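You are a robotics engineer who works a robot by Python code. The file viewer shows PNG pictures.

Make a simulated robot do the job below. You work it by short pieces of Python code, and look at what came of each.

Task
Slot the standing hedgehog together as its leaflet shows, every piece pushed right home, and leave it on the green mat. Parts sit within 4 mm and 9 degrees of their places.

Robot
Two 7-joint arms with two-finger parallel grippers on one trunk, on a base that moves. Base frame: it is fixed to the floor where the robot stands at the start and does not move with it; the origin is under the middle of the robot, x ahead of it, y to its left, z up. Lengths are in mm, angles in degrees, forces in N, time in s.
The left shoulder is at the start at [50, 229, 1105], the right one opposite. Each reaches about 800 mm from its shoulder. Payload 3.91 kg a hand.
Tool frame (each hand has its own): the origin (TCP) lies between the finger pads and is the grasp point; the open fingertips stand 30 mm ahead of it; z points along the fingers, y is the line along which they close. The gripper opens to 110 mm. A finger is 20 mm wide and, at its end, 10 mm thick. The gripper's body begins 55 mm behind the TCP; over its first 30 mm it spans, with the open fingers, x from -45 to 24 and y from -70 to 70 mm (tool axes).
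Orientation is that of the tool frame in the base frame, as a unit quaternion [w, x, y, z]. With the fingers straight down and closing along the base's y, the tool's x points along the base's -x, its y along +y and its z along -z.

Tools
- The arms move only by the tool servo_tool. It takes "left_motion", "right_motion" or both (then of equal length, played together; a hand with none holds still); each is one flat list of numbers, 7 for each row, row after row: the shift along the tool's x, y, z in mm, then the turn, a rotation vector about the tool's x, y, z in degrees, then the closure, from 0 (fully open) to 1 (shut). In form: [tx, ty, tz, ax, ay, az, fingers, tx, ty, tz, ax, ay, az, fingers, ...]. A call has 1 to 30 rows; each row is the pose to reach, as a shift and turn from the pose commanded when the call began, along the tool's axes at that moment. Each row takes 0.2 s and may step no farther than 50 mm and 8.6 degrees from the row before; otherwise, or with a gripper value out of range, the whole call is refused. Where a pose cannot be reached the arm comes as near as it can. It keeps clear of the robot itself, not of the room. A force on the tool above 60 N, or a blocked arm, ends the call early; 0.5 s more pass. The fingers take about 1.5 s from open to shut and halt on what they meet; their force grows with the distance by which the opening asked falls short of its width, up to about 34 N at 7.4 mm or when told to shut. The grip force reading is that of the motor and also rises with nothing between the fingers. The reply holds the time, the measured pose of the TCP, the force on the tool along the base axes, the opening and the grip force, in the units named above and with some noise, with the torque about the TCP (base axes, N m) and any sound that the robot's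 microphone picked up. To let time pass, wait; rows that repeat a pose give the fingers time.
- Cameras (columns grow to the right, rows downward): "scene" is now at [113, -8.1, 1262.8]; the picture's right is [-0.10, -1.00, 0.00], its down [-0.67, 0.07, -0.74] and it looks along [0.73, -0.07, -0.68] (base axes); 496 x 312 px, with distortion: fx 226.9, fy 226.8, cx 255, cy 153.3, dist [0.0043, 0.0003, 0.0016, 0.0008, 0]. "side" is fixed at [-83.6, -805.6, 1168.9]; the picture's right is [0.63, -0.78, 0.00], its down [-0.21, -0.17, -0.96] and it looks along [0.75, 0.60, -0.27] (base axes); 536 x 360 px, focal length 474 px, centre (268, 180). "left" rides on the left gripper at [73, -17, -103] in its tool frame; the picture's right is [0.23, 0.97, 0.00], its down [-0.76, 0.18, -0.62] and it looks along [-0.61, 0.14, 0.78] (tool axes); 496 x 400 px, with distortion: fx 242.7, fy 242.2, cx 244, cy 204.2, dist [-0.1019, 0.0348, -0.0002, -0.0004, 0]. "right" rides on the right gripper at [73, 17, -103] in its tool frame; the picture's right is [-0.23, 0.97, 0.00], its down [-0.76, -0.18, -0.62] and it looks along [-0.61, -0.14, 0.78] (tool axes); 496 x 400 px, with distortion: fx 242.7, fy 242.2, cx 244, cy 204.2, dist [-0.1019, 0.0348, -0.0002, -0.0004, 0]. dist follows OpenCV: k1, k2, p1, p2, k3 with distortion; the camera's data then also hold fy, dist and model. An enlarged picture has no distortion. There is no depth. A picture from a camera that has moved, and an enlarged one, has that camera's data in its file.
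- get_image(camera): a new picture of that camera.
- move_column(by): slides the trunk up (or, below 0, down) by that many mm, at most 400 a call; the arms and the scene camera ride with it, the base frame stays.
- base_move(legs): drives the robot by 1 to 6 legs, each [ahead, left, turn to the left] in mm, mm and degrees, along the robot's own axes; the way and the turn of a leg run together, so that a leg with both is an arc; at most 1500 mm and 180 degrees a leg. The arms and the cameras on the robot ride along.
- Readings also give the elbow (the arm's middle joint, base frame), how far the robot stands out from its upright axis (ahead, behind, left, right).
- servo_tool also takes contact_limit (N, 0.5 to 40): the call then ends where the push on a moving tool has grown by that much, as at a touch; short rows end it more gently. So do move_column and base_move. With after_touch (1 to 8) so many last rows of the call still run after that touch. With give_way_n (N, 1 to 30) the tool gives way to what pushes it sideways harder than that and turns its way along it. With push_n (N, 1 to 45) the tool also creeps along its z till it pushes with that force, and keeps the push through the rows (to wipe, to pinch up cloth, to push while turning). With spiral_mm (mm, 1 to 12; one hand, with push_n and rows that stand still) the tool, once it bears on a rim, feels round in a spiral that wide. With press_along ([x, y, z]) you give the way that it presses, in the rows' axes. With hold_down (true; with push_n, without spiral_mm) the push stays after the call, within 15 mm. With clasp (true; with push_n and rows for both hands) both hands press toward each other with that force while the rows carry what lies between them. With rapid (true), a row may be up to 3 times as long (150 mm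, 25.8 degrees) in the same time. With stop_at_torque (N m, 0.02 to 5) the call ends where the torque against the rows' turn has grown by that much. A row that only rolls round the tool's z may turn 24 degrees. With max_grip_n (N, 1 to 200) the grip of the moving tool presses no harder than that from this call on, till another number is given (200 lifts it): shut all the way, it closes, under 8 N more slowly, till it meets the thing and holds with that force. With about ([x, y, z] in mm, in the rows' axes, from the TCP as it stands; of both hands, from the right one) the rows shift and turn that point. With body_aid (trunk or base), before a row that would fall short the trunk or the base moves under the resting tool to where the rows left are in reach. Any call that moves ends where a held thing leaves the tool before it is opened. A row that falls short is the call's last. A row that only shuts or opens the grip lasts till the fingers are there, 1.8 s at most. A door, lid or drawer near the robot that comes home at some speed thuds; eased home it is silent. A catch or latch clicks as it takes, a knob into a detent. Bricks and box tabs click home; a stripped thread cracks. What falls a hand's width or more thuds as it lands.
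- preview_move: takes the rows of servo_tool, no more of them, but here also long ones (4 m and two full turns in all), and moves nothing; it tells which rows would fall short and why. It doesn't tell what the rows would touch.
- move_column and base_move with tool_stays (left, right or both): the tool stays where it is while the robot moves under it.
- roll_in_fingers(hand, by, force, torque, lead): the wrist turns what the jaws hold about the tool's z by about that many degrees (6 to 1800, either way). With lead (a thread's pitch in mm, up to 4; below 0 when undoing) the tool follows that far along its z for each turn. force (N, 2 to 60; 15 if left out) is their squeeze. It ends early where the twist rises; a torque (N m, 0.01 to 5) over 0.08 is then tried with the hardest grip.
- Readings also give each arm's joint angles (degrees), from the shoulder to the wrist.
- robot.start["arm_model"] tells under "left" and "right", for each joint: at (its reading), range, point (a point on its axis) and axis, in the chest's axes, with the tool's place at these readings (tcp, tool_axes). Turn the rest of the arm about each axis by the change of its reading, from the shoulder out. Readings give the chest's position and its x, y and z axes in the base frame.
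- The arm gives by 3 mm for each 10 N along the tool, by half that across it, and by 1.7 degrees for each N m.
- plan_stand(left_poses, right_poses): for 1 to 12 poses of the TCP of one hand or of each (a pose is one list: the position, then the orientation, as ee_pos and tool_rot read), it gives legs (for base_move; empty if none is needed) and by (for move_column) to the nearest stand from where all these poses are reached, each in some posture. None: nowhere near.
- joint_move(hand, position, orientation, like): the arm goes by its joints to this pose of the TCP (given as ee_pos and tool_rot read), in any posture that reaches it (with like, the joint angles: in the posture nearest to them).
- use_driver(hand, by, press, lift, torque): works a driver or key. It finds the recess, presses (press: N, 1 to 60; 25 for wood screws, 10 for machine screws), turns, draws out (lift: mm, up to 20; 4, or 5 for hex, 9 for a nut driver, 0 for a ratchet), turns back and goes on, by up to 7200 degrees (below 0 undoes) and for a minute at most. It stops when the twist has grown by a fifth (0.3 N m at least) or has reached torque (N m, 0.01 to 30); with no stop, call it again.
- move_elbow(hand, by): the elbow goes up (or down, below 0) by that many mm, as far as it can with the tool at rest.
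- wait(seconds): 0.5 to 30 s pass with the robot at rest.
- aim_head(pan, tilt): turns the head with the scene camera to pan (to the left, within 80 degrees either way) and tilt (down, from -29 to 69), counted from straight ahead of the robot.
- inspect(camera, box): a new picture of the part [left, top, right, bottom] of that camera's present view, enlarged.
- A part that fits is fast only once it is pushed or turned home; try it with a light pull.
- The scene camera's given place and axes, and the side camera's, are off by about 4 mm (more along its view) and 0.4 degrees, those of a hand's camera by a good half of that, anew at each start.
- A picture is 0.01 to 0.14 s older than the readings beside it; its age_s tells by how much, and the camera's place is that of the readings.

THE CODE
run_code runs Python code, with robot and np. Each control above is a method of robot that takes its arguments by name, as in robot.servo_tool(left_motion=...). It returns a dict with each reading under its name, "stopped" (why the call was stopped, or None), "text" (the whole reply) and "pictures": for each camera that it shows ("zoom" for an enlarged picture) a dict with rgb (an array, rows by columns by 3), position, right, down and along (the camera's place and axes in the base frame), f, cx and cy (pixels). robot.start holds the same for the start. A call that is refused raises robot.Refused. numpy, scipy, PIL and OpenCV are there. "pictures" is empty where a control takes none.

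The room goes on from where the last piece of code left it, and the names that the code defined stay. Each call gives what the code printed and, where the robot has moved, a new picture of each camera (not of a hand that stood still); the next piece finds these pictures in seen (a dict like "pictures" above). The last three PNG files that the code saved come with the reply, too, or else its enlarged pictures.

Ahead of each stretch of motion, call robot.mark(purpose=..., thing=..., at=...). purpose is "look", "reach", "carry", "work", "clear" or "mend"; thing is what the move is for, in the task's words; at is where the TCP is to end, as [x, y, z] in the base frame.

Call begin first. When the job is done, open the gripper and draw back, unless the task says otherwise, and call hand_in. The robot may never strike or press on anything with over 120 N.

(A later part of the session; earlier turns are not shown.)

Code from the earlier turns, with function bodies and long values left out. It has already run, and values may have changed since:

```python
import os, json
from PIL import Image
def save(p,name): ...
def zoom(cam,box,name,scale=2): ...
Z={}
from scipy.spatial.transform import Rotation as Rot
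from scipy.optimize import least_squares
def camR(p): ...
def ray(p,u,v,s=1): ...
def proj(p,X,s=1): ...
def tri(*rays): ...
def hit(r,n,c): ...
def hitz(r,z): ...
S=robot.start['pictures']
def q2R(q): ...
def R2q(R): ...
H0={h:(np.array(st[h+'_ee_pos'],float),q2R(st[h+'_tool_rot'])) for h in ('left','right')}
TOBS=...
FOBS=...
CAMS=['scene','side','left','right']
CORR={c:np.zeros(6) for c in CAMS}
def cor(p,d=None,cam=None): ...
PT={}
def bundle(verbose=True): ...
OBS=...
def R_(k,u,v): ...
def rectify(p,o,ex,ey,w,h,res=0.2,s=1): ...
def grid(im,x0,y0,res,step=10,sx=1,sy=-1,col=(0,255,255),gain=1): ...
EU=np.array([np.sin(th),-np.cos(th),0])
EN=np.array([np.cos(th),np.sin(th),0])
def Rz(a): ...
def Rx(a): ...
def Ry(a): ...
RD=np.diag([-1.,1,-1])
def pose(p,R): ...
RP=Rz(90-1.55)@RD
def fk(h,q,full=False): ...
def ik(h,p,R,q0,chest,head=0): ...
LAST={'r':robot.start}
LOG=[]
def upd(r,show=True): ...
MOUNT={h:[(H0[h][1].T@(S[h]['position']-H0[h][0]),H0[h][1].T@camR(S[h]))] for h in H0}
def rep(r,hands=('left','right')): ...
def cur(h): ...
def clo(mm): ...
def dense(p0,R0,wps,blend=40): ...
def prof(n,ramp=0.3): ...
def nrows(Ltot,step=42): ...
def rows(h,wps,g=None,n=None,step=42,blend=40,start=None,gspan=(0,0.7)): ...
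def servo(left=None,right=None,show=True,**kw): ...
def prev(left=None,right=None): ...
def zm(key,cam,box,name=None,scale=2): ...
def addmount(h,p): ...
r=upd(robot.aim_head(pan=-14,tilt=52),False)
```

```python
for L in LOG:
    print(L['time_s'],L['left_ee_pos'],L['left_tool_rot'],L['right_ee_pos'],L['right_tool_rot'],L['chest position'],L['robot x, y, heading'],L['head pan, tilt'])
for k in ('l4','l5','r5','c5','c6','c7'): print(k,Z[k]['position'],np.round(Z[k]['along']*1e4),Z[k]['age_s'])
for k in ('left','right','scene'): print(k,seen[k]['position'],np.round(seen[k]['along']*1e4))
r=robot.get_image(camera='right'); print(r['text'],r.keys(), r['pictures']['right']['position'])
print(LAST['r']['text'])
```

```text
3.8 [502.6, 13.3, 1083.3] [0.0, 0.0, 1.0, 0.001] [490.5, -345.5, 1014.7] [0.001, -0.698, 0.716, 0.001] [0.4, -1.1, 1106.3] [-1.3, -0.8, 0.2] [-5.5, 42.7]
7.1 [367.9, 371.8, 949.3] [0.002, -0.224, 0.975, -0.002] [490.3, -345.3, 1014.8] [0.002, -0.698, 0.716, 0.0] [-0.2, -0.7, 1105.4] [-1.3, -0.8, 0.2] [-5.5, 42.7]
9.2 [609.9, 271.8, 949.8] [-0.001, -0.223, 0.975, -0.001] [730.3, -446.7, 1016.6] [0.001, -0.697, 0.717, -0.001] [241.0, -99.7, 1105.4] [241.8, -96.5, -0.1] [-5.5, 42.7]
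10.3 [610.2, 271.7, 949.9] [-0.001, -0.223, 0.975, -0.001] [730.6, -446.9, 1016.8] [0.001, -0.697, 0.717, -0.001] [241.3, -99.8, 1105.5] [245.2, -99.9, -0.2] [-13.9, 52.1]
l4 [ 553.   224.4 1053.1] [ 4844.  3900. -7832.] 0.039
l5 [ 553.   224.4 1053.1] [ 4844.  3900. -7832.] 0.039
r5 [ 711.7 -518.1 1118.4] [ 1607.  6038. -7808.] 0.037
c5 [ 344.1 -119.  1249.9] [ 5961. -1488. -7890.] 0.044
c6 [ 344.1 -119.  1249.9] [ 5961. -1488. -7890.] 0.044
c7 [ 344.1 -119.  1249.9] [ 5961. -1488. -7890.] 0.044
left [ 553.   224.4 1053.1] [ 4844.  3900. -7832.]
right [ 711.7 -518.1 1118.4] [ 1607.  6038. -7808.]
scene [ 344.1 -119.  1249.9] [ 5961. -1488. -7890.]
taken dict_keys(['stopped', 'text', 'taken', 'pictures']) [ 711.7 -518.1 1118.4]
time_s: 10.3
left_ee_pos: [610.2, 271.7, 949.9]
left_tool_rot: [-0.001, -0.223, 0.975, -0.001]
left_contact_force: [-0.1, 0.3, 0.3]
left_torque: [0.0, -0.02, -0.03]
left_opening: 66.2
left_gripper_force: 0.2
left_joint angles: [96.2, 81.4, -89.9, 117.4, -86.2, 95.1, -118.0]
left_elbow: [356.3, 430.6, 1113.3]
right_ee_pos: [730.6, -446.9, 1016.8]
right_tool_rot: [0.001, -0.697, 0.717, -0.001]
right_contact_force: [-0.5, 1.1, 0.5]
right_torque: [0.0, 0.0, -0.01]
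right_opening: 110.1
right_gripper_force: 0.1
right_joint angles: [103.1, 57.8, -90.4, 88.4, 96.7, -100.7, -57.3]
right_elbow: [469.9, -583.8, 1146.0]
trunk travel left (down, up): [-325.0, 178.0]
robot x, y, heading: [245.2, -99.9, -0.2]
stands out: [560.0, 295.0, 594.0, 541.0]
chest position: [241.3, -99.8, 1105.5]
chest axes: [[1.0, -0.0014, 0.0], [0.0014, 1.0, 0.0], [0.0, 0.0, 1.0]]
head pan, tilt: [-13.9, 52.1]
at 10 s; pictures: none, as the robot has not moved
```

```python
OBS+=[('eye','r4',11,524),('matFR','r3',227,430),('whR_slot','r4',399,280),('whL_slot','r4',553,539),('bkL_slot','r4',202,541),
('bkL_t6','r4',39,442),('bkL_t5','r4',81,536),('bkL_t4','r4',155,616),('bkL_t3','r4',240,669),('brL_t4','r4',130,334),('brL_t3','r4',210,416),
('whR_t3','r4',320,303),('whR_t2','r4',392,382),('whL_t3','r4',502,581),('whL_t2','r4',552,632),
('rackFL','r4',649,626),('rackFL','s2',106,476),('rackFL','c2',33,503),('rackFL','c6',51,539),('rackFL','r5',869,656),
('rackFR','s3',728,640),('rackFR','c2',979,452),('rackFR','c6',969,370),
('eye','r5',431,586),('slot1','r5',339,528),('slot2','r5',269,444),('slot3','r5',204,304),('slot4','r5',168,168),('slot5','r5',165,79),('slot6','r5',184,37),('matBR','r5',842,739),
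('eye','c5',268,353),('slot1','c5',445,190),('slot2','c5',559,130),('slot3','c5',667,121),('slot4','c5',733,158),('slot5','c5',760,213),('slot6','c5',761,274),
('bkL_t3','c5',153,445),('bkL_t4','c5',242,401),('bkL_t5','c5',333,388),('bkL_t6','c5',407,405),('bkR_t3','c5',631,371),('bkR_t4','c5',723,328),('bkR_t5','c5',808,314),('bkR_t6','c5',871,334),('bkR_t7','c5',900,380),('bkL_slot','c5',269,490),('bkR_slot','c5',731,413),
('brL_t3','c6',344,210),('brL_t4','c6',420,184),('brR_t3','c6',681,155),('brR_t4','c6',757,129),('whL_t2','c6',104,412),('whL_t3','c6',184,379),('whR_t2','c6',383,362),('whR_t3','c6',463,330),('leaf','c6',888,277),
('whL_slot','c6',165,470),('whR_slot','c6',431,422),('brL_slot','c6',381,307),('brR_slot','c6',699,253),
('tubeA_near','l4',384,112),('tubeB_near','l4',671,493),('cross2','l4',50,468),('cross1','l4',264,516),('cross1','s4',635,402),('matBL','l5',232,438),('cross2','l5',714,662)]
# hand-pose states: (hand,state) -> reading, raw camera
for k in Z:
    Z[k].setdefault('st', 0 if 'H' not in Z[k] else (1 if k in('r3','r4','c4','g5') else 2))
HS={('left',0):H0['left'],('right',0):H0['right'],('right',1):Z['r4']['H']['right'],('right',2):Z['r5']['H']['right'],('left',2):Z['l4']['H']['left']}
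CS={('left',0):Z['l2'],('right',0):Z['r1'],('right',1):Z['r4'],('right',2):Z['r5'],('left',2):Z['l4']}
T2=[]  # (hand,state),(kind,code),zoom,u,v
for H,c,k,u,v in TOBS: T2.append((('left' if H is H0['left'] else 'right',0),('s',1,c),k,u,v))
for H,c,k,u,v in FOBS: T2.append((('left' if H is H0['left'] else 'right',0),('f',)+c,k,u,v))
T2+=[(('right',1),('s',1,2),'g5',463,304),(('right',1),('s',1,1),'g5',519,296),(('right',1),('s',1,-1),'g5',645,278),(('right',1),('s',1,-2),'g5',694,271),
     (('right',2),('s',-1,1),'c7',403,142),(('right',2),('s',-1,2),'c7',450,180),(('right',2),('f',-1,-1),'c7',185,355),(('right',2),('f',1,-1),'c7',241,349)]
def orth(R): U,_,Vt=np.linalg.svd(R); return U@Vt
def rv(d): return Rot.from_rotvec(np.radians(d)).as_matrix()
BA={}
def bundle2(s_cam=(0.7,0.07),s_ee=(0.8,0.12),verbose=True):
    # unknowns: camera corrections, hand-in-camera mounts, per-state camera offsets, tool geometry, points
    names=sorted({o[0] for o in OBS}); names=[n for n in names if len({(Z[o[1]]['cam'],Z[o[1]]['st']) for o in OBS if o[0]==n})>1]
    X0=[tri(*[ray(cor(Z[o[1]]),o[2],o[3],2) for o in OBS if o[0]==n])[0] for n in names]
    used={o[1] for o in OBS}|{o[2] for o in T2}
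    sts=sorted({(Z[k]['cam'],Z[k]['st']) for k in used if Z[k]['cam']!='side'}|set(HS))
    M0={h:(np.mean([m[0] for m in MOUNT[h]],0),orth(np.mean([m[1] for m in MOUNT[h]],0))) for h in MOUNT}
    nS=len(sts); o1=24; o2=36; o3=o2+6*nS; o4=o3+7
    x0=np.r_[np.concatenate([CORR[c] for c in CAMS]),np.zeros(12+6*nS),[23.6,25,45.7,-64.1,10,55,30],np.ravel(X0)]
    idx={n:i for i,n in enumerate(names)}
    def res(x,det=False):
        C={c:x[6*i:6*i+6] for i,c in enumerate(CAMS)}; t=x[o3:o4]; X=x[o4:].reshape(-1,3)
        D={s:x[o2+6*i:o2+6*i+6] for i,s in enumerate(sts)}
        Mm={h:(M0[h][0]+x[o1+6*i:o1+6*i+3],M0[h][1]@rv(x[o1+6*i+3:o1+6*i+6])) for i,h in enumerate(('left','right'))}
        ZZ={k:cor(Z[k],C[Z[k]['cam']]+D.get((Z[k]['cam'],Z[k]['st']),0)) for k in used}
        out=[];lab=[];HP={};ee={}
        for s in HS:
            c=cor(CS[s],D[s]); Rh=camR(c)@Mm[s[0]][1].T; ph=c['position']-Rh@Mm[s[0]][0]; HP[s]=(ph,Rh)
            ee[s]=np.r_[ph-HS[s][0],np.degrees(Rot.from_matrix(Rh@HS[s][1].T).as_rotvec())]; out.extend(ee[s]/np.repeat(s_ee,3))
        def add(Xw,k,u,v,mm,l):
            p=ZZ[k]; d=np.dot(Xw-p['position'],p['along']); pxmm=2*p['f']/d
            e=proj(p,Xw,2)[0]-[u,v]; s=np.hypot(1.2,mm*pxmm); out.extend(e/s); lab.append((l,k,e/pxmm))
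        for n,k,u,v in OBS:
            if n in idx: add(X[idx[n]],k,u,v,0.5 if ('_t' in n or n=='leaf') else 0.2,n)
        for s,c,k,u,v in T2:
            hp,hR=HP[s]
            if c[0]=='s': add(hp+hR@np.array([c[1]*t[0],np.sign(c[2])*t[abs(c[2])],t[3]]),k,u,v,0.15,c)
            else: add(hp+hR@np.array([c[1]*t[4],c[2]*t[5],t[6]]),k,u,v,0.4,c)
        for c in CAMS:
            sg=np.array([3,3,5,.3,.3,.3])*(1 if c in('scene','side') else .6); out.extend(C[c]/sg)
        for s in sts: out.extend(D[s]/np.repeat(s_cam,3))
        out.extend((t[4:]-[10,55,30])/0.3)
        return (lab,D,ee,Mm) if det else np.array(out)
    s=least_squares(res,x0,loss='soft_l1',f_scale=2,max_nfev=15)
    for i,c in enumerate(CAMS): CORR[c]=s.x[6*i:6*i+6]
    for n in names: PT[n]=s.x[o4:].reshape(-1,3)[idx[n]]
    sd=np.sqrt(np.diag(np.linalg.inv(s.jac.T@s.jac))); lab,D,ee,Mm=res(s.x,True); BA.update(D=D,ee=ee,M=Mm,t=s.x[o3:o4])
    print('cost',s.cost,'tool',s.x[o3:o4])
    if verbose:
        for i,c in enumerate(CAMS): print(c,CORR[c],sd[6*i:6*i+6])
        for k in D: print(k,'cam off',D[k],'true-reading',ee.get(k))
        for l,k,e in lab:
            if np.linalg.norm(e)>0.8: print('  big',l,k,e)
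        print({h:Mm[h][0] for h in Mm})
import time; t0=time.time()
bundle2(); print(time.time()-t0)
bundle2(s_cam=(0.05,0.005))
```

```text
cost 44.94848223480943 tool [ 23.55  25.16  45.86 -64.14   9.77  55.69  29.95]
scene [ 1.36  3.21 -0.12  0.06  0.14  0.16] [0.85 0.85 0.88 0.08 0.08 0.08]
side [ 0.5   3.14  4.35  0.26  0.2  -0.26] [0.85 1.11 1.38 0.07 0.05 0.06]
left [-0.46  0.26 -0.58  0.11  0.18 -0.05] [0.7  0.72 0.76 0.09 0.08 0.08]
right [-0.05  0.37  1.16 -0.16 -0.09 -0.  ] [0.56 0.59 0.76 0.08 0.07 0.08]
('left', 0) cam off [-0.6   0.58  0.01 -0.02  0.04 -0.04] true-reading [ 0.02  0.7   0.1  -0.09  0.02 -0.03]
('left', 2) cam off [ 0.52 -0.53 -0.04  0.04 -0.01  0.03] true-reading [ 0.55 -0.31  0.01  0.02 -0.04  0.07]
('right', 0) cam off [-0.43  0.01 -0.1   0.01 -0.02 -0.02] true-reading [ 0.01  0.28  0.87  0.02 -0.03  0.03]
('right', 1) cam off [-0.1   0.05  0.72 -0.03  0.02 -0.01] true-reading [ 0.08 -0.09  0.36 -0.09  0.   -0.09]
('right', 2) cam off [ 0.55 -0.01 -0.51  0.   -0.01  0.03] true-reading [ 0.23  0.2  -1.09  0.08 -0.03  0.04]
('scene', 0) cam off [-0.04  0.22  0.03  0.01  0.01  0.03] true-reading None
('scene', 2) cam off [ 0.11 -0.07 -0.03 -0.    0.   -0.02] true-reading None
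  big bkL_t5 l2 [ 0.97 -0.1 ]
  big bkL_slot r4 [-0.12 -1.12]
  big rackFL r4 [-0.   -1.06]
{'left': array([  73.17,  -16.87, -102.74]), 'right': array([  71.94,   17.43, -103.24])}
32.14877891540527
cost 68.41776405139936 tool [ 23.47  25.1   45.76 -63.89   9.75  55.52  29.85]
scene [0.59 3.41 0.65 0.12 0.13 0.26] [0.38 0.48 0.51 0.04 0.03 0.04]
side [-0.51  3.4   6.63  0.28  0.24 -0.24] [0.58 0.91 0.83 0.05 0.04 0.04]
left [-0.47  0.91 -0.13 -0.01  0.2   0.01] [0.38 0.47 0.53 0.05 0.04 0.04]
right [ 0.42  0.19  1.83 -0.28 -0.07 -0.1 ] [0.33 0.41 0.51 0.06 0.05 0.05]
('left', 0) cam off [-0.02  0.02  0.   -0.   -0.   -0.  ] true-reading [ 0.14  1.28  0.28 -0.06  0.03 -0.09]
('left', 2) cam off [ 0.02 -0.02 -0.    0.    0.    0.  ] true-reading [ 1.76  0.1   0.9   0.08 -0.05  0.09]
('right', 0) cam off [-0.    0.   -0.01  0.   -0.   -0.  ] true-reading [ 0.55  1.14  0.61  0.01 -0.07  0.03]
('right', 1) cam off [-0.    0.01  0.04 -0.    0.   -0.  ] true-reading [-0.51 -0.19  0.63 -0.1  -0.03 -0.1 ]
('right', 2) cam off [ 0.   -0.02 -0.03  0.   -0.    0.  ] true-reading [ 0.41  0.74 -1.67  0.11 -0.07  0.08]
('scene', 0) cam off [ 0.    0.02 -0.   -0.    0.    0.  ] true-reading None
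('scene', 2) cam off [-0.   -0.02  0.    0.   -0.   -0.  ] true-reading None
  big matFR m3 [-0.84  0.05]
  big matBL m3 [-0.47  0.69]
  big bkL_t5 l2 [ 1.13 -0.01]
  big matFR r3 [-1.52  0.84]
  big bkL_slot r4 [-0.12 -0.97]
  big rackFL r4 [-0.32 -0.78]
{'left': array([  73.84,  -17.01, -102.21]), 'right': array([  72.26,   16.97, -103.49])}
at 10 s; pictures: none, as the robot has not moved
```

```python
bundle2(verbose=False)
def corz(k):
    p=Z[k]; return cor(p,CORR[p['cam']]+BA['D'].get((p['cam'],p.get('st')),0))
def R_(k,u,v): return ray(corz(k),u,v,2)
for n in PT: 
    if n[:3] not in('mat','cro','tub'): print(n,'n %.1f u %.1f z %.1f'%(PT[n]@EN,PT[n]@EU,PT[n][2]))
    else: print(n,PT[n])
def planeview(k,n,u0,z0,w,h,res=0.2,gain=1.6,step=10):
    im=rectify(corz(k),EN*n+EU*u0+np.array([0,0,z0]),EU,[0,0,-1],w,h,res); return grid(im,u0,z0,res,step,gain=gain)
Image.fromarray(planeview('s1',844.5,390,910,180,120,0.16)).save('a.png')
Image.fromarray(planeview('c5',844.5,280,910,290,150,0.25)).save('b.png')
```

```text
cost 44.94848223409284 tool [ 23.55  25.16  45.86 -64.14   9.77  55.69  29.95]
bkL_slot n 794.0 u 357.5 z 811.1
bkL_t3 n 795.4 u 319.6 z 833.0
bkL_t4 n 795.5 u 344.4 z 844.0
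bkL_t5 n 795.0 u 371.2 z 844.6
bkL_t6 n 795.1 u 395.6 z 833.5
bkR_slot n 794.5 u 503.1 z 811.5
bkR_t3 n 796.1 u 464.9 z 833.1
bkR_t4 n 795.9 u 489.3 z 844.3
bkR_t5 n 795.9 u 516.1 z 844.3
bkR_t6 n 795.6 u 540.6 z 833.5
bkR_t7 n 795.4 u 558.4 z 813.6
brL_slot n 745.8 u 412.5 z 781.6
brL_t3 n 747.4 u 389.6 z 826.1
brL_t4 n 747.6 u 412.7 z 831.5
brR_slot n 745.6 u 522.6 z 782.1
brR_t3 n 747.7 u 499.6 z 826.4
brR_t4 n 747.9 u 522.8 z 831.9
cross2 [675.53 256.93 759.78]
cross3 [706.27 441.06 759.48]
eye n 846.6 u 376.0 z 816.1
leaf n 700.0 u 548.0 z 810.1
matBL [702.14 133.87 760.39]
matBR [ 691.79 -246.52  761.13]
matFL [482.44 138.56 760.37]
matFR [ 472.77 -240.62  761.39]
slot1 n 845.9 u 420.2 z 867.0
slot2 n 845.7 u 450.6 z 882.3
slot3 n 845.2 u 484.4 z 880.8
slot4 n 845.7 u 511.2 z 864.3
slot5 n 846.4 u 528.4 z 842.5
slot6 n 846.9 u 537.8 z 818.6
tubeA_near [579.27 263.89 784.8 ]
tubeB_near [593.94 349.47 784.88]
whL_slot n 697.7 u 322.8 z 781.5
whL_t2 n 699.1 u 299.7 z 810.7
whL_t3 n 699.4 u 322.8 z 818.7
whR_slot n 697.8 u 407.7 z 781.8
whR_t2 n 699.2 u 384.8 z 810.8
whR_t3 n 699.8 u 407.7 z 818.7
cross1 [655.92 298.04 759.41]
rackFL n 682.9 u 283.2 z 777.2
rackFR n 683.9 u 582.4 z 777.4
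at 10 s; pictures: a.png, b.png
```

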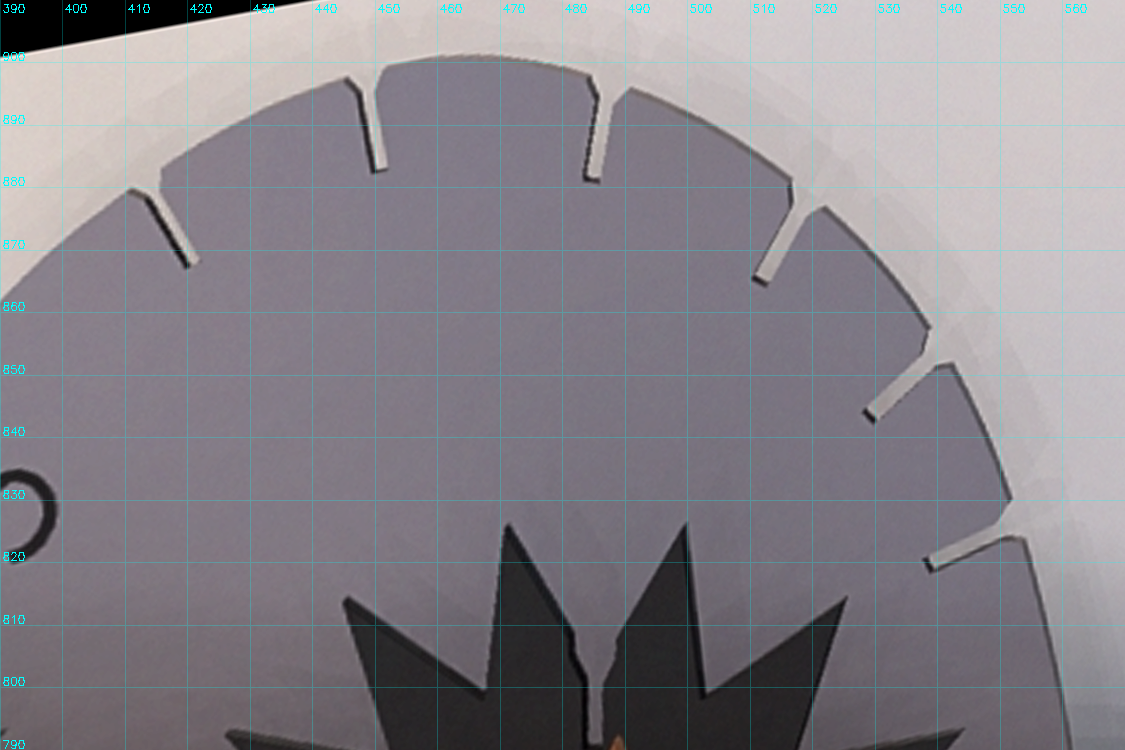

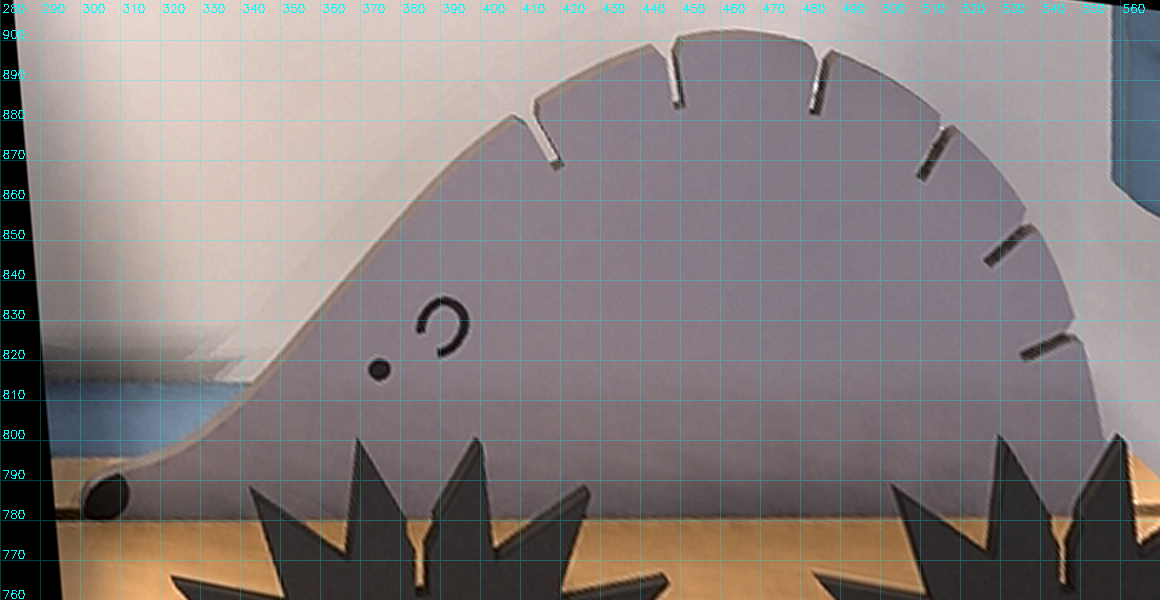

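```python
print(tri(R_('l4',366,127),R_('l1',340,335),R_('c3',611,343),R_('s4',428,315)))
print(tri(R_('l4',410,141),R_('l1',380,329),R_('c3',642,334),R_('s4',400,315)))
def topview(k,z,xc,yc,w=60,res=0.1,gain=1.6,p=None):
    im=rectify(p or corz(k),[xc+w/2,yc+w/2,z],[0,-1,0],[-1,0,0],w,w,res); return grid(im,yc+w/2,xc+w/2,res,10,sx=-1,sy=-1,gain=gain)
Image.fromarray(np.hstack([topview('l4',804.8,614,357),topview('l4',804.8,598,273)])).save('a.png')
Image.fromarray(np.hstack([topview('l1',804.8,614,357),topview('l1',804.8,598,273)])).save('b.png')
```

```text
(array([580.4 , 262.59, 804.41]), [2.534453946483715, 1.6638580530187488, 5.029441806899145, 1.5794346376046604])
(array([577.61, 264.2 , 806.27]), [2.046238511885756, 1.7830086385786132, 4.271364785775895, 1.246523749195766])
at 10 s; pictures: a.png, b.png
```

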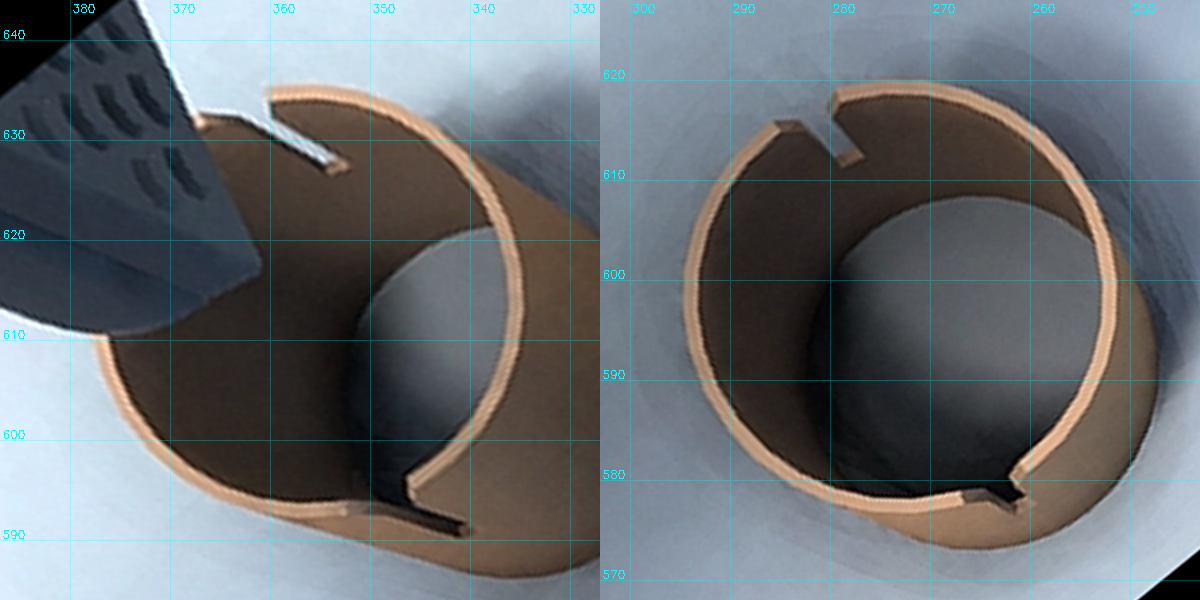

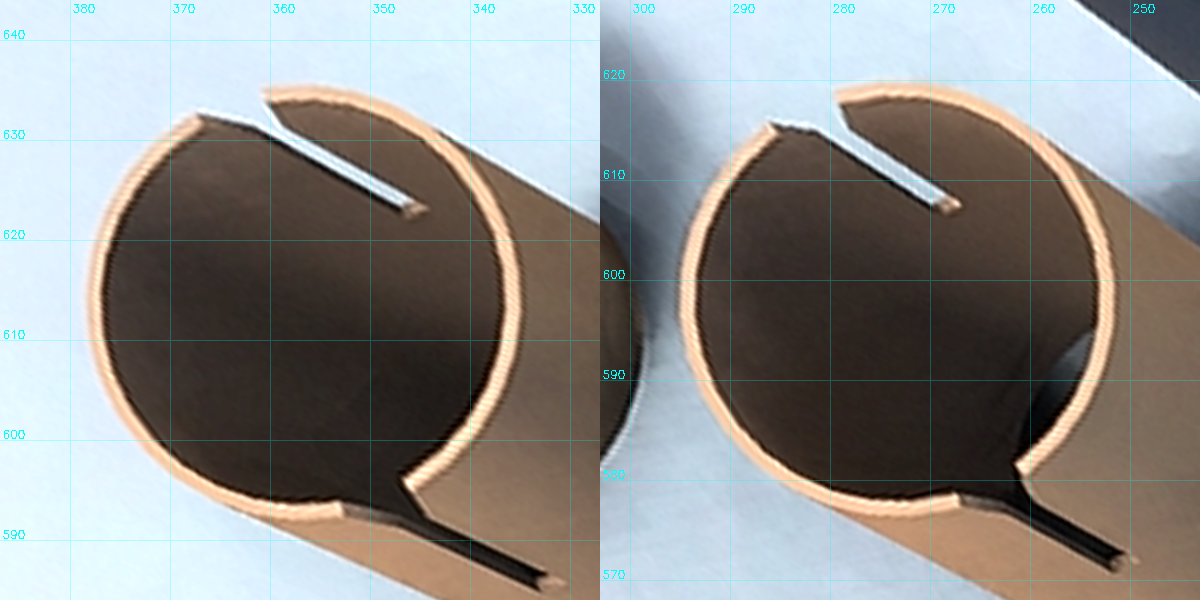

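```python
zm('w4','side',[450,120,536,330],'a.png')
zm('w5','scene',[375,10,455,130],'b.png')
```

```text
at 10 s; pictures: a.png, b.png
```

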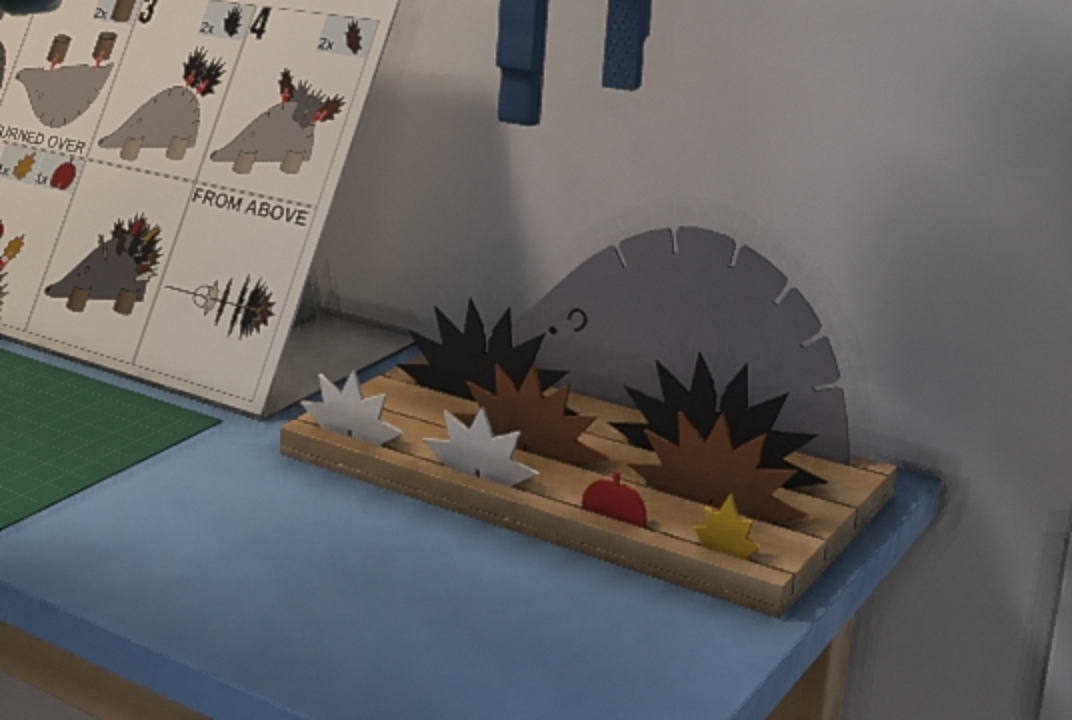

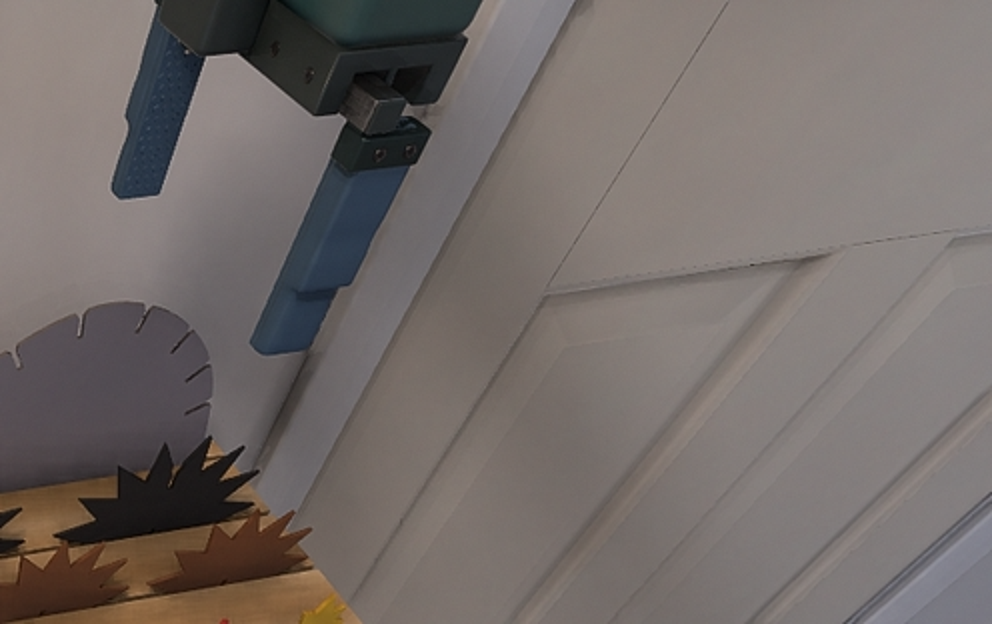

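```python
def tri2(rs):
    return tri(*[(np.r_[o[:2],0],np.r_[d[:2],0]/np.linalg.norm(d[:2])) for o,d in rs])[0]
for a in [(1063,512),(1042,680)]:
  for b in [('w5',305,360),('w5',256,460),('g4',425,2),('g4',290,190)]:
    X=tri2([R_('w4',*a),R_(*b)]); print(a,b,X,'n',X@EN)
X=hitz(R_('w4',942,480),760); print('table corner',X,X@EN)
for uv in [(345,590),(420,730),(47,25),(105,110),(444,783)]:
    X=hitz(R_('r5',*uv),760); print(uv,X,X@EN)
for n in (905,915,925): 
    print(n,[hit(ray(cor(S['side'],cam='side'),*uv),EN,EN*n) for uv in [(433,11),(482,58)]])
```

```text
(1063, 512) ('w5', 305, 360) [ 887.73 -685.8     0.  ] n 905.9594436186584
(1063, 512) ('w5', 256, 460) [ 887.84 -685.79    0.  ] n 906.0614001904305
(1063, 512) ('g4', 425, 2) [ 857.32 -689.51    0.  ] n 875.6583410711279
(1063, 512) ('g4', 290, 190) [ 888.39 -685.72    0.  ] n 906.6137691256689
(1042, 680) ('w5', 305, 360) [ 890.92 -689.1     0.  ] n 909.228953508717
(1042, 680) ('w5', 256, 460) [ 891.02 -689.08    0.  ] n 909.3318511965317
(1042, 680) ('g4', 425, 2) [ 860.78 -692.66    0.  ] n 879.197991741023
(1042, 680) ('g4', 290, 190) [ 892.11 -688.95    0.  ] n 910.4192274920749
table corner [ 889.05 -622.33  760.  ] 905.5600528600099
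(345, 590) [ 897.53 -384.63  760.  ] 907.6051533141515
(420, 730) [ 897.69 -305.01  760.  ] 905.6151698314815
(47, 25) [ 895.71 -582.2   760.  ] 911.1266538702635
(105, 110) [ 891.73 -559.52  760.  ] 906.5347481202465
(444, 783) [ 900.03 -270.05  760.  ] 907.0067856173123
905 [array([ 893.37, -441.93, 1238.27]), array([ 890.59, -544.76, 1150.32])]
915 [array([ 903.48, -438.17, 1239.04]), array([ 900.67, -542.07, 1150.17])]
925 [array([ 913.58, -434.42, 1239.8 ]), array([ 910.74, -539.38, 1150.02])]
at 10 s; pictures: none, as the robot has not moved
```

```python
OFF={h:BA['ee'][(h,2)][:3].copy() for h in ('left','right')}; print(OFF)
def curt(h):
    p,R=cur(h); return p+OFF[h],R
def W(n,u,z): return EN*n+EU*u+np.array([0,0,z])
def toolcam(h,p):
    """the picture p with its camera placed in the tool frame of hand h"""
    m,R=BA['M'][h]; q=dict(p); d=CORR[h]; q['position']=m+R@d[:3]; q['right'],q['down'],q['along']=(R@rv(d[3:])).T; return q
tA=np.array([598.35,273.0,806]); tB=np.array([613.85,356.3,806])
robot.mark(purpose='reach',thing='leg tube (left) and hedgehog body (right)',at=list(tA))
n=11
ml=rows('left',[(tA+[0,0,75],Rz(26.3)@RD),(tA,Rz(26.3)@RD)],g=clo(58),n=n,start=curt('left'))
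mr=rows('right',[(W(833,460,940),RP)],g=clo(44),n=n,start=curt('right'),gspan=(0,0.6))
prev(ml,mr)
r=servo(ml,mr)
```

```text
{'left': array([ 0.55, -0.31,  0.01]), 'right': array([ 0.23,  0.2 , -1.09])}
every row is in reach
t 12.9 stopped None
  left [597.7, 272.6, 806.1] [-0.001, -0.23, 0.973, -0.001] F [0.2, -0.1, 0.0] T [0.02, 0.0, 0.05] open 57.8 0.1 q [  79.   81.  -99.  116. -101.   73. -116.]
  right [820.0, -481.0, 938.4] [0.001, -0.698, 0.716, 0.0] F [0.3, 1.6, 0.3] T [-0.02, -0.01, 0.0] open 44.0 0.0 q [ 93.  45. -92.  59.  92. -92. -75.]
  > left joints allow a turn about the tool's z of: [50.0, -280.0]
  > right joints allow a turn about the tool's z of: [240.0, -90.0]
at 13 s; pictures: scene, right, left, side
```

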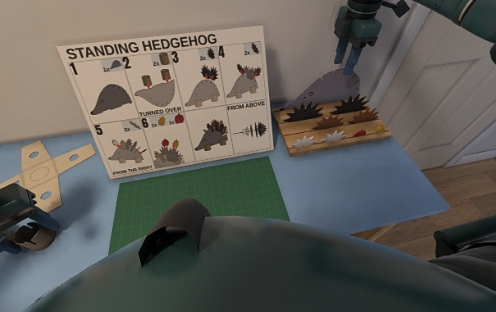

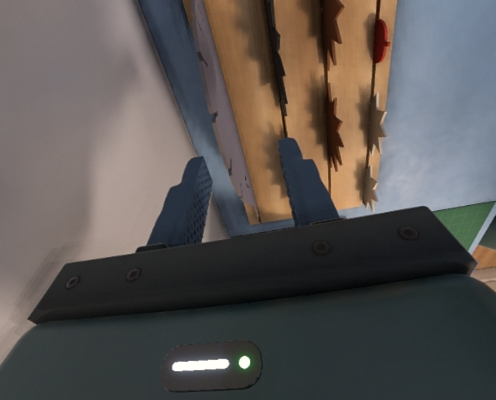

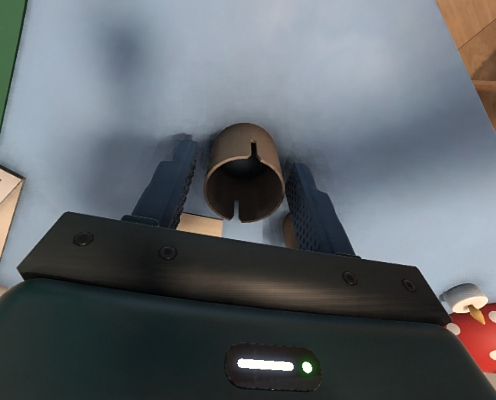

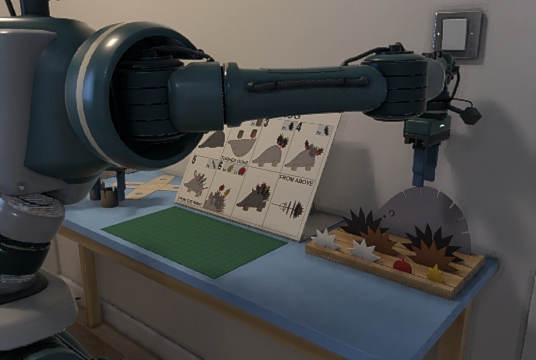

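```python
for h in ('left','right'): addmount(h,seen[h]); print(MOUNT[h][-1][0])
zm('l6','left',[175,110,315,240],'t.png'); zm('r6','right',[150,0,340,235],'b.png'); os.remove('t.png')
def toolview(h,k,o,ex,ey,w,hh,res=0.1,gain=1.6,step=10,lab=(0,0,1,1)):
    im=rectify(toolcam(h,Z[k]),o,ex,ey,w,hh,res); return grid(im,lab[0],lab[1],res,step,sx=lab[2],sy=lab[3],gain=gain)
Image.fromarray(toolview('left','l6',[-32,-35,1.3],[0,1,0],[1,0,0],70,64,0.08,lab=(-35,-32,1,1),step=5)).save('a.png')
zm('w6','side',[385,15,495,205],'c.png')
```

```text
[  73.38  -16.21 -102.8 ]
[  74.29   16.07 -102.73]
at 13 s; pictures: b.png, a.png, c.png
```

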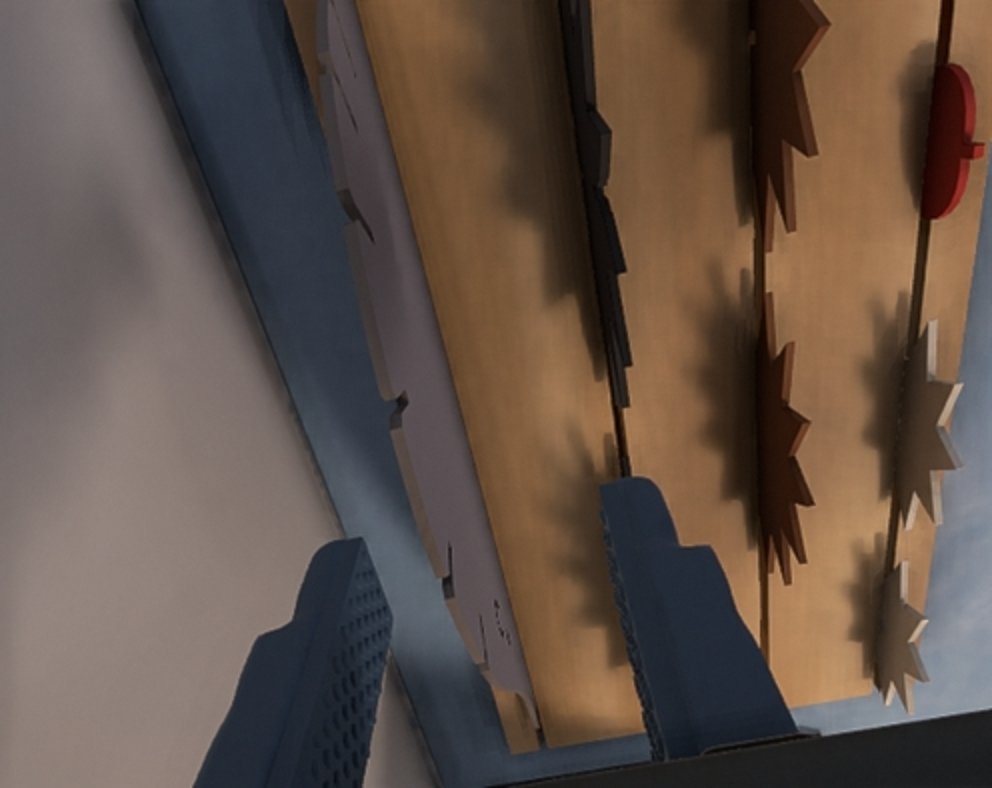

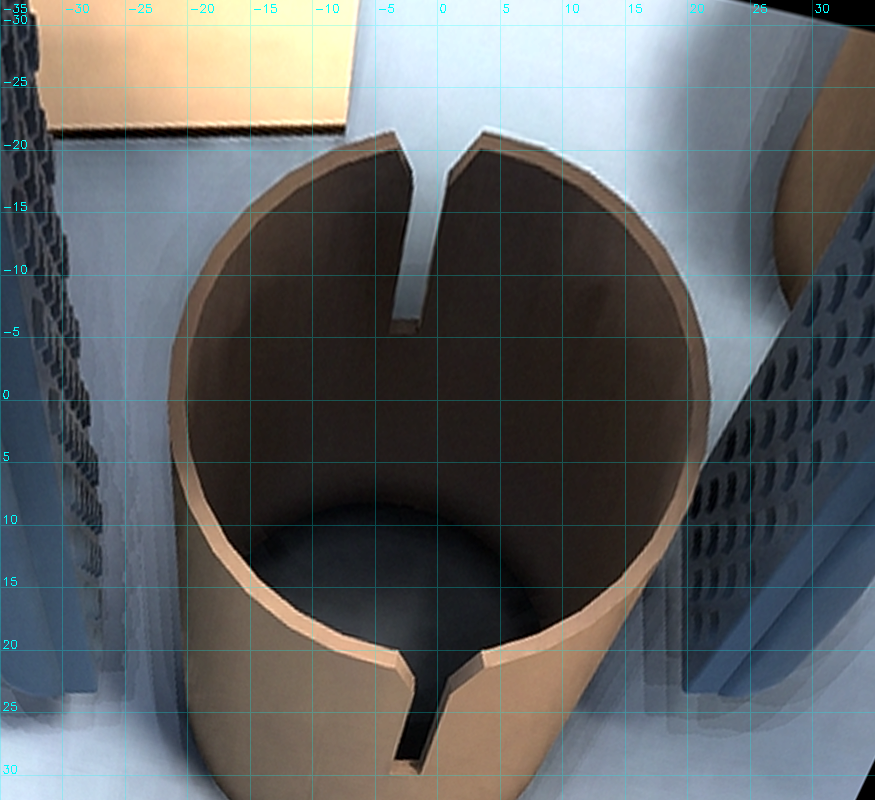

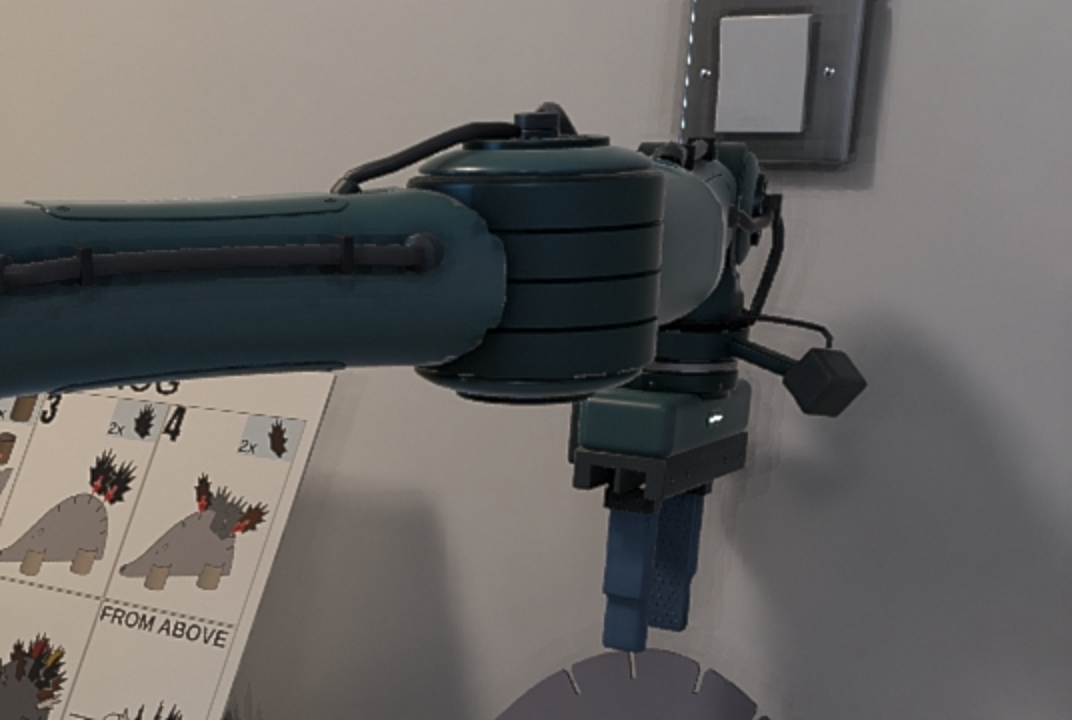

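```python
def campose(h,p):
    """hand pose from its camera's data"""
    m,R=BA['M'][h]; Rh=orth(camR(p))@R.T; return np.array(p['position'])-Rh@m,Rh
for h,k in (('left','l6'),('right','r6')):
    a,Ra=campose(h,Z[k]); print(h,'from camera',a,np.degrees(Rot.from_matrix(Ra@cur(h)[1].T).as_rotvec()),'reading',cur(h)[0])
print('aim',W(833,460,940))
a,Ra=campose('right',Z['r6'])
for uv,z in [((402,428),898),((390,431),898),((347,190),877),((336,191),877),((450,576),899.3),((439,577),899.3)]:
    X=hitz(R_('r6',*uv),z); print(uv,'n %.1f u %.1f'%(X@EN,X@EU),'tool',Ra.T@(X-a))
for uv in [(360,2),(440,345),(525,670)]:
    X=hitz(R_('r6',*uv),777.3); print(uv,'n %.1f u %.1f'%(X@EN,X@EU),'tool',Ra.T@(X-a))
for uv in [(146,2),(240,270),(335,520)]:
    X=hitz(R_('r6',*uv),760); print('table edge',uv,'n %.1f u %.1f'%(X@EN,X@EU),'tool',Ra.T@(X-a))
for uv in [(135,2),(228,270)]:
    X=hitz(R_('r6',*uv),760); print('dark line',uv,'n %.1f u %.1f'%(X@EN,X@EU),'tool',Ra.T@(X-a))
```

```text
left from camera [597.24 273.18 806.21] [-0.   -0.05  0.08] reading [597.7 272.6 806.1]
right from camera [ 821.43 -483.22  938.02] [ 0.09 -0.07  0.01] reading [ 820.  -481.   938.4]
aim [ 820.25 -482.36  940.  ]
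(402, 428) n 845.5 u 485.6 tool [ 24.93 -11.17  39.98]
(390, 431) n 847.9 u 485.6 tool [ 24.9  -13.54  39.98]
(347, 190) n 846.5 u 522.3 tool [ 61.65 -12.06  60.87]
(336, 191) n 848.5 u 522.6 tool [ 61.96 -14.05  60.87]
(450, 576) n 844.8 u 453.5 tool [ -7.19 -10.47  38.77]
(439, 577) n 847.1 u 453.8 tool [ -6.9  -12.81  38.78]
(360, 2) n 847.5 u 553.9 tool [ 93.59 -12.7  160.47]
(440, 345) n 849.7 u 469.4 tool [  9.04 -15.04 160.74]
(525, 670) n 849.3 u 333.0 tool [-127.34  -14.9   161.15]
table edge (146, 2) n 906.6 u 568.6 tool [108.45 -71.7  177.89]
table edge (240, 270) n 909.4 u 502.3 tool [ 42.12 -74.69 178.09]
table edge (335, 520) n 910.5 u 411.0 tool [-49.12 -75.91 178.37]
dark line (135, 2) n 909.5 u 569.3 tool [109.13 -74.63 177.89]
dark line (228, 270) n 913.3 u 503.2 tool [ 43.01 -78.51 178.1 ]
at 13 s; pictures: none, as the robot has not moved
```

```python
Image.fromarray(toolview('right','r6',[110,-30,160.7],[-1,0,0],[0,1,0],290,165,0.25,lab=(110,-30,-1,1),step=10)).save('a.png')
Image.fromarray(toolview('right','r6',[45,-22,37.5],[-1,0,0],[0,1,0],70,22,0.06,lab=(45,-22,-1,1),step=2)).save('b.png')
Image.fromarray(toolview('right','r6',[110,-25,160.7],[-1,0,0],[0,1,0],290,20,0.25,lab=(110,-25,-1,1),step=5)).resize((1160,400)).save('c.png')
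```

```text
at 13 s; pictures: a.png, b.png, c.png
```

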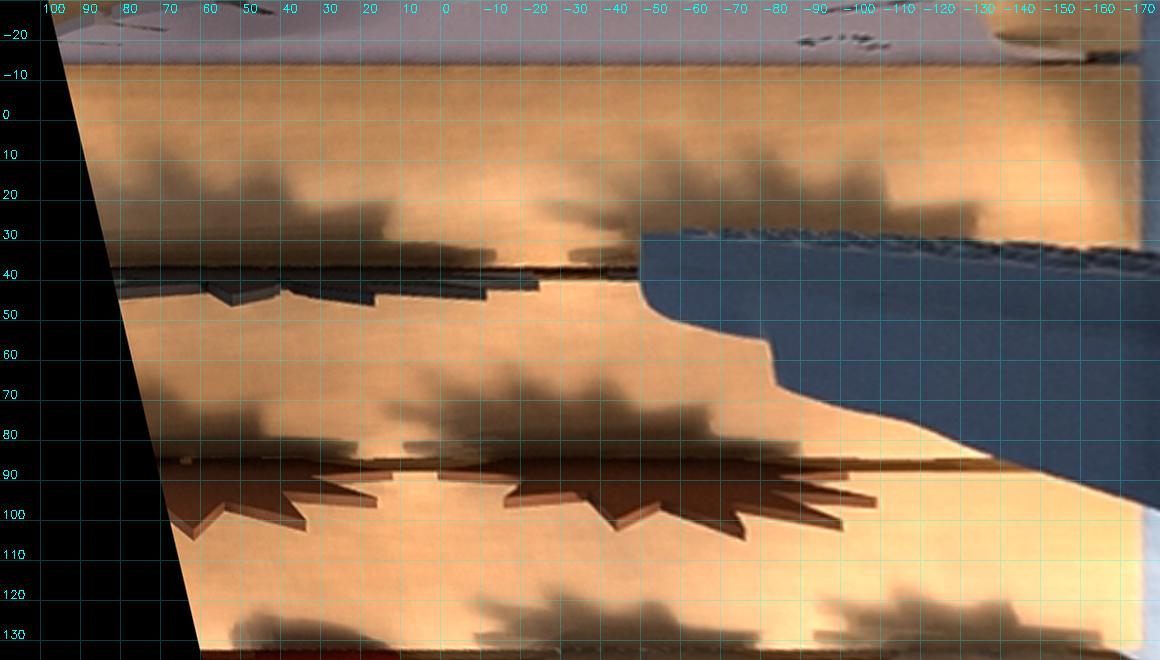

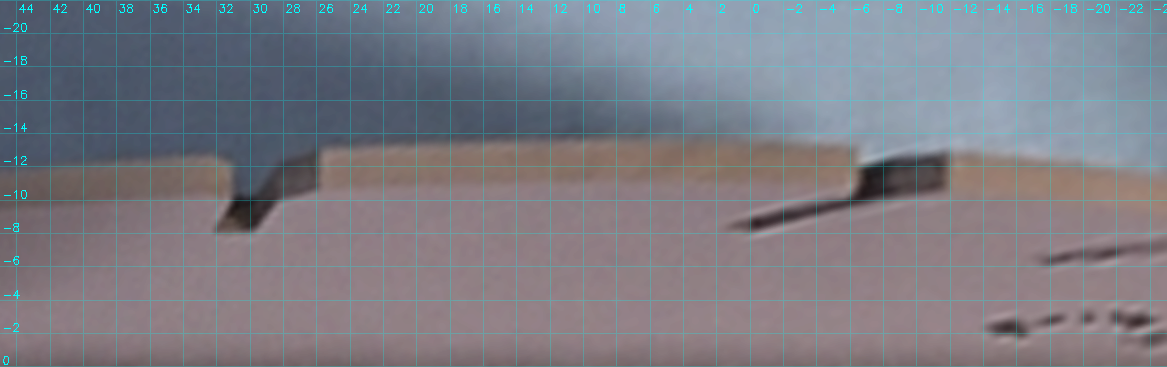

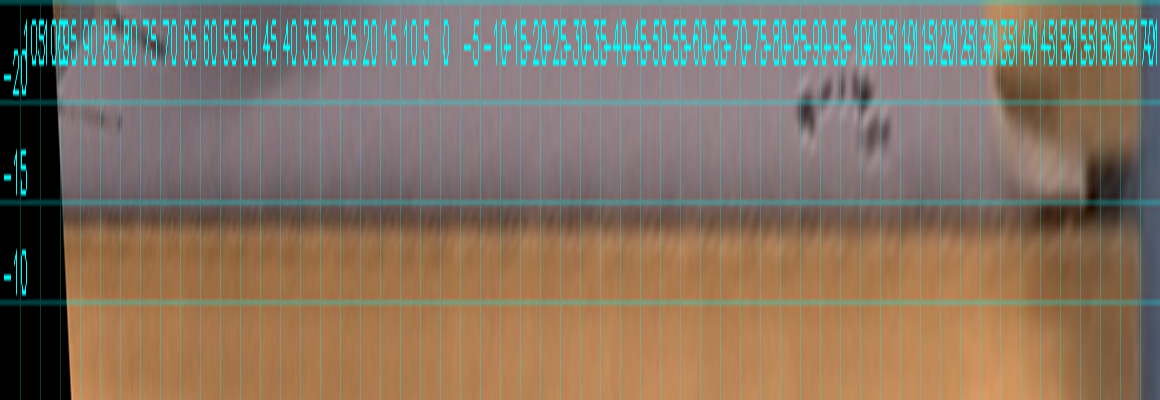

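```python
def rel(h,t,r=(0,0,0)):
    p,R=cur(h); return p+R@np.array(t,float),R@rv(r)
robot.mark(purpose='reach',thing='hedgehog body',at=list(W(847.4,460,880)))
mr=rows('right',[rel('right',[0,-6,18],[0.8,0,0]),rel('right',[0,-13.2,58],[1.2,0,0])],g=clo(14),n=6,gspan=(0.1,1))
print(mr)
r=servo(right=mr,contact_limit=8)
if r['stopped'] is None:
    ml=np.array([[0,0,0,0,0,0,clo(39.5)]]); mr=np.array([[0,0,0,0,0,0,1]])
    r=servo(ml,mr)
```

```text
[[ -0.    -1.15   3.46   0.15  -0.     0.     0.62]
 [  0.    -4.98  15.49   0.66  -0.     0.     0.67]
 [ -0.    -7.92  28.66   0.91   0.     0.     0.72]
 [ -0.   -10.32  41.98   1.04   0.    -0.     0.77]
 [ -0.   -12.55  54.41   1.16   0.     0.     0.82]
 [ -0.   -13.2   58.     1.2    0.     0.     0.87]]
t 15.9 stopped None
  left [597.8, 272.6, 806.4] [-0.001, -0.23, 0.973, -0.002] F [-0.5, 0.2, 0.0] T [-0.01, 0.0, -0.01] open 57.8 0.1 q [  78.   81.  -99.  116. -101.   72. -116.]
  right [834.2, -482.4, 882.9] [0.007, -0.698, 0.716, -0.008] F [0.3, -0.2, -0.7] T [0.0, -0.02, 0.0] open 14.1 0.1 q [ 87.  42. -92.  54.  90. -84. -76.]
  > right joints allow a turn about the tool's z of: [250.0, -90.0]
t 16.4 stopped None
  left [597.7, 272.6, 806.4] [-0.001, -0.23, 0.973, -0.001] F [-0.5, 0.2, 0.8] T [0.0, -0.01, 0.04] open 42.9 14.0 q [  78.   81.  -99.  116. -101.   72. -116.]
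  right [834.1, -482.5, 882.8] [0.007, -0.698, 0.716, -0.008] F [-1.4, -0.1, 0.1] T [-0.02, 0.02, 0.02] open 2.4 34.0 q [ 87.  42. -92.  54.  90. -84. -76.]
  > left_mean force: [0.01, 0.22, 0.13]
  > right_mean force: [-0.26, 0.36, 0.04]
  > left joints allow a turn about the tool's z of: [50.0, -280.0]
  > right joints allow a turn about the tool's z of: [250.0, -90.0]
at 16 s; pictures: scene, right, left, side
```

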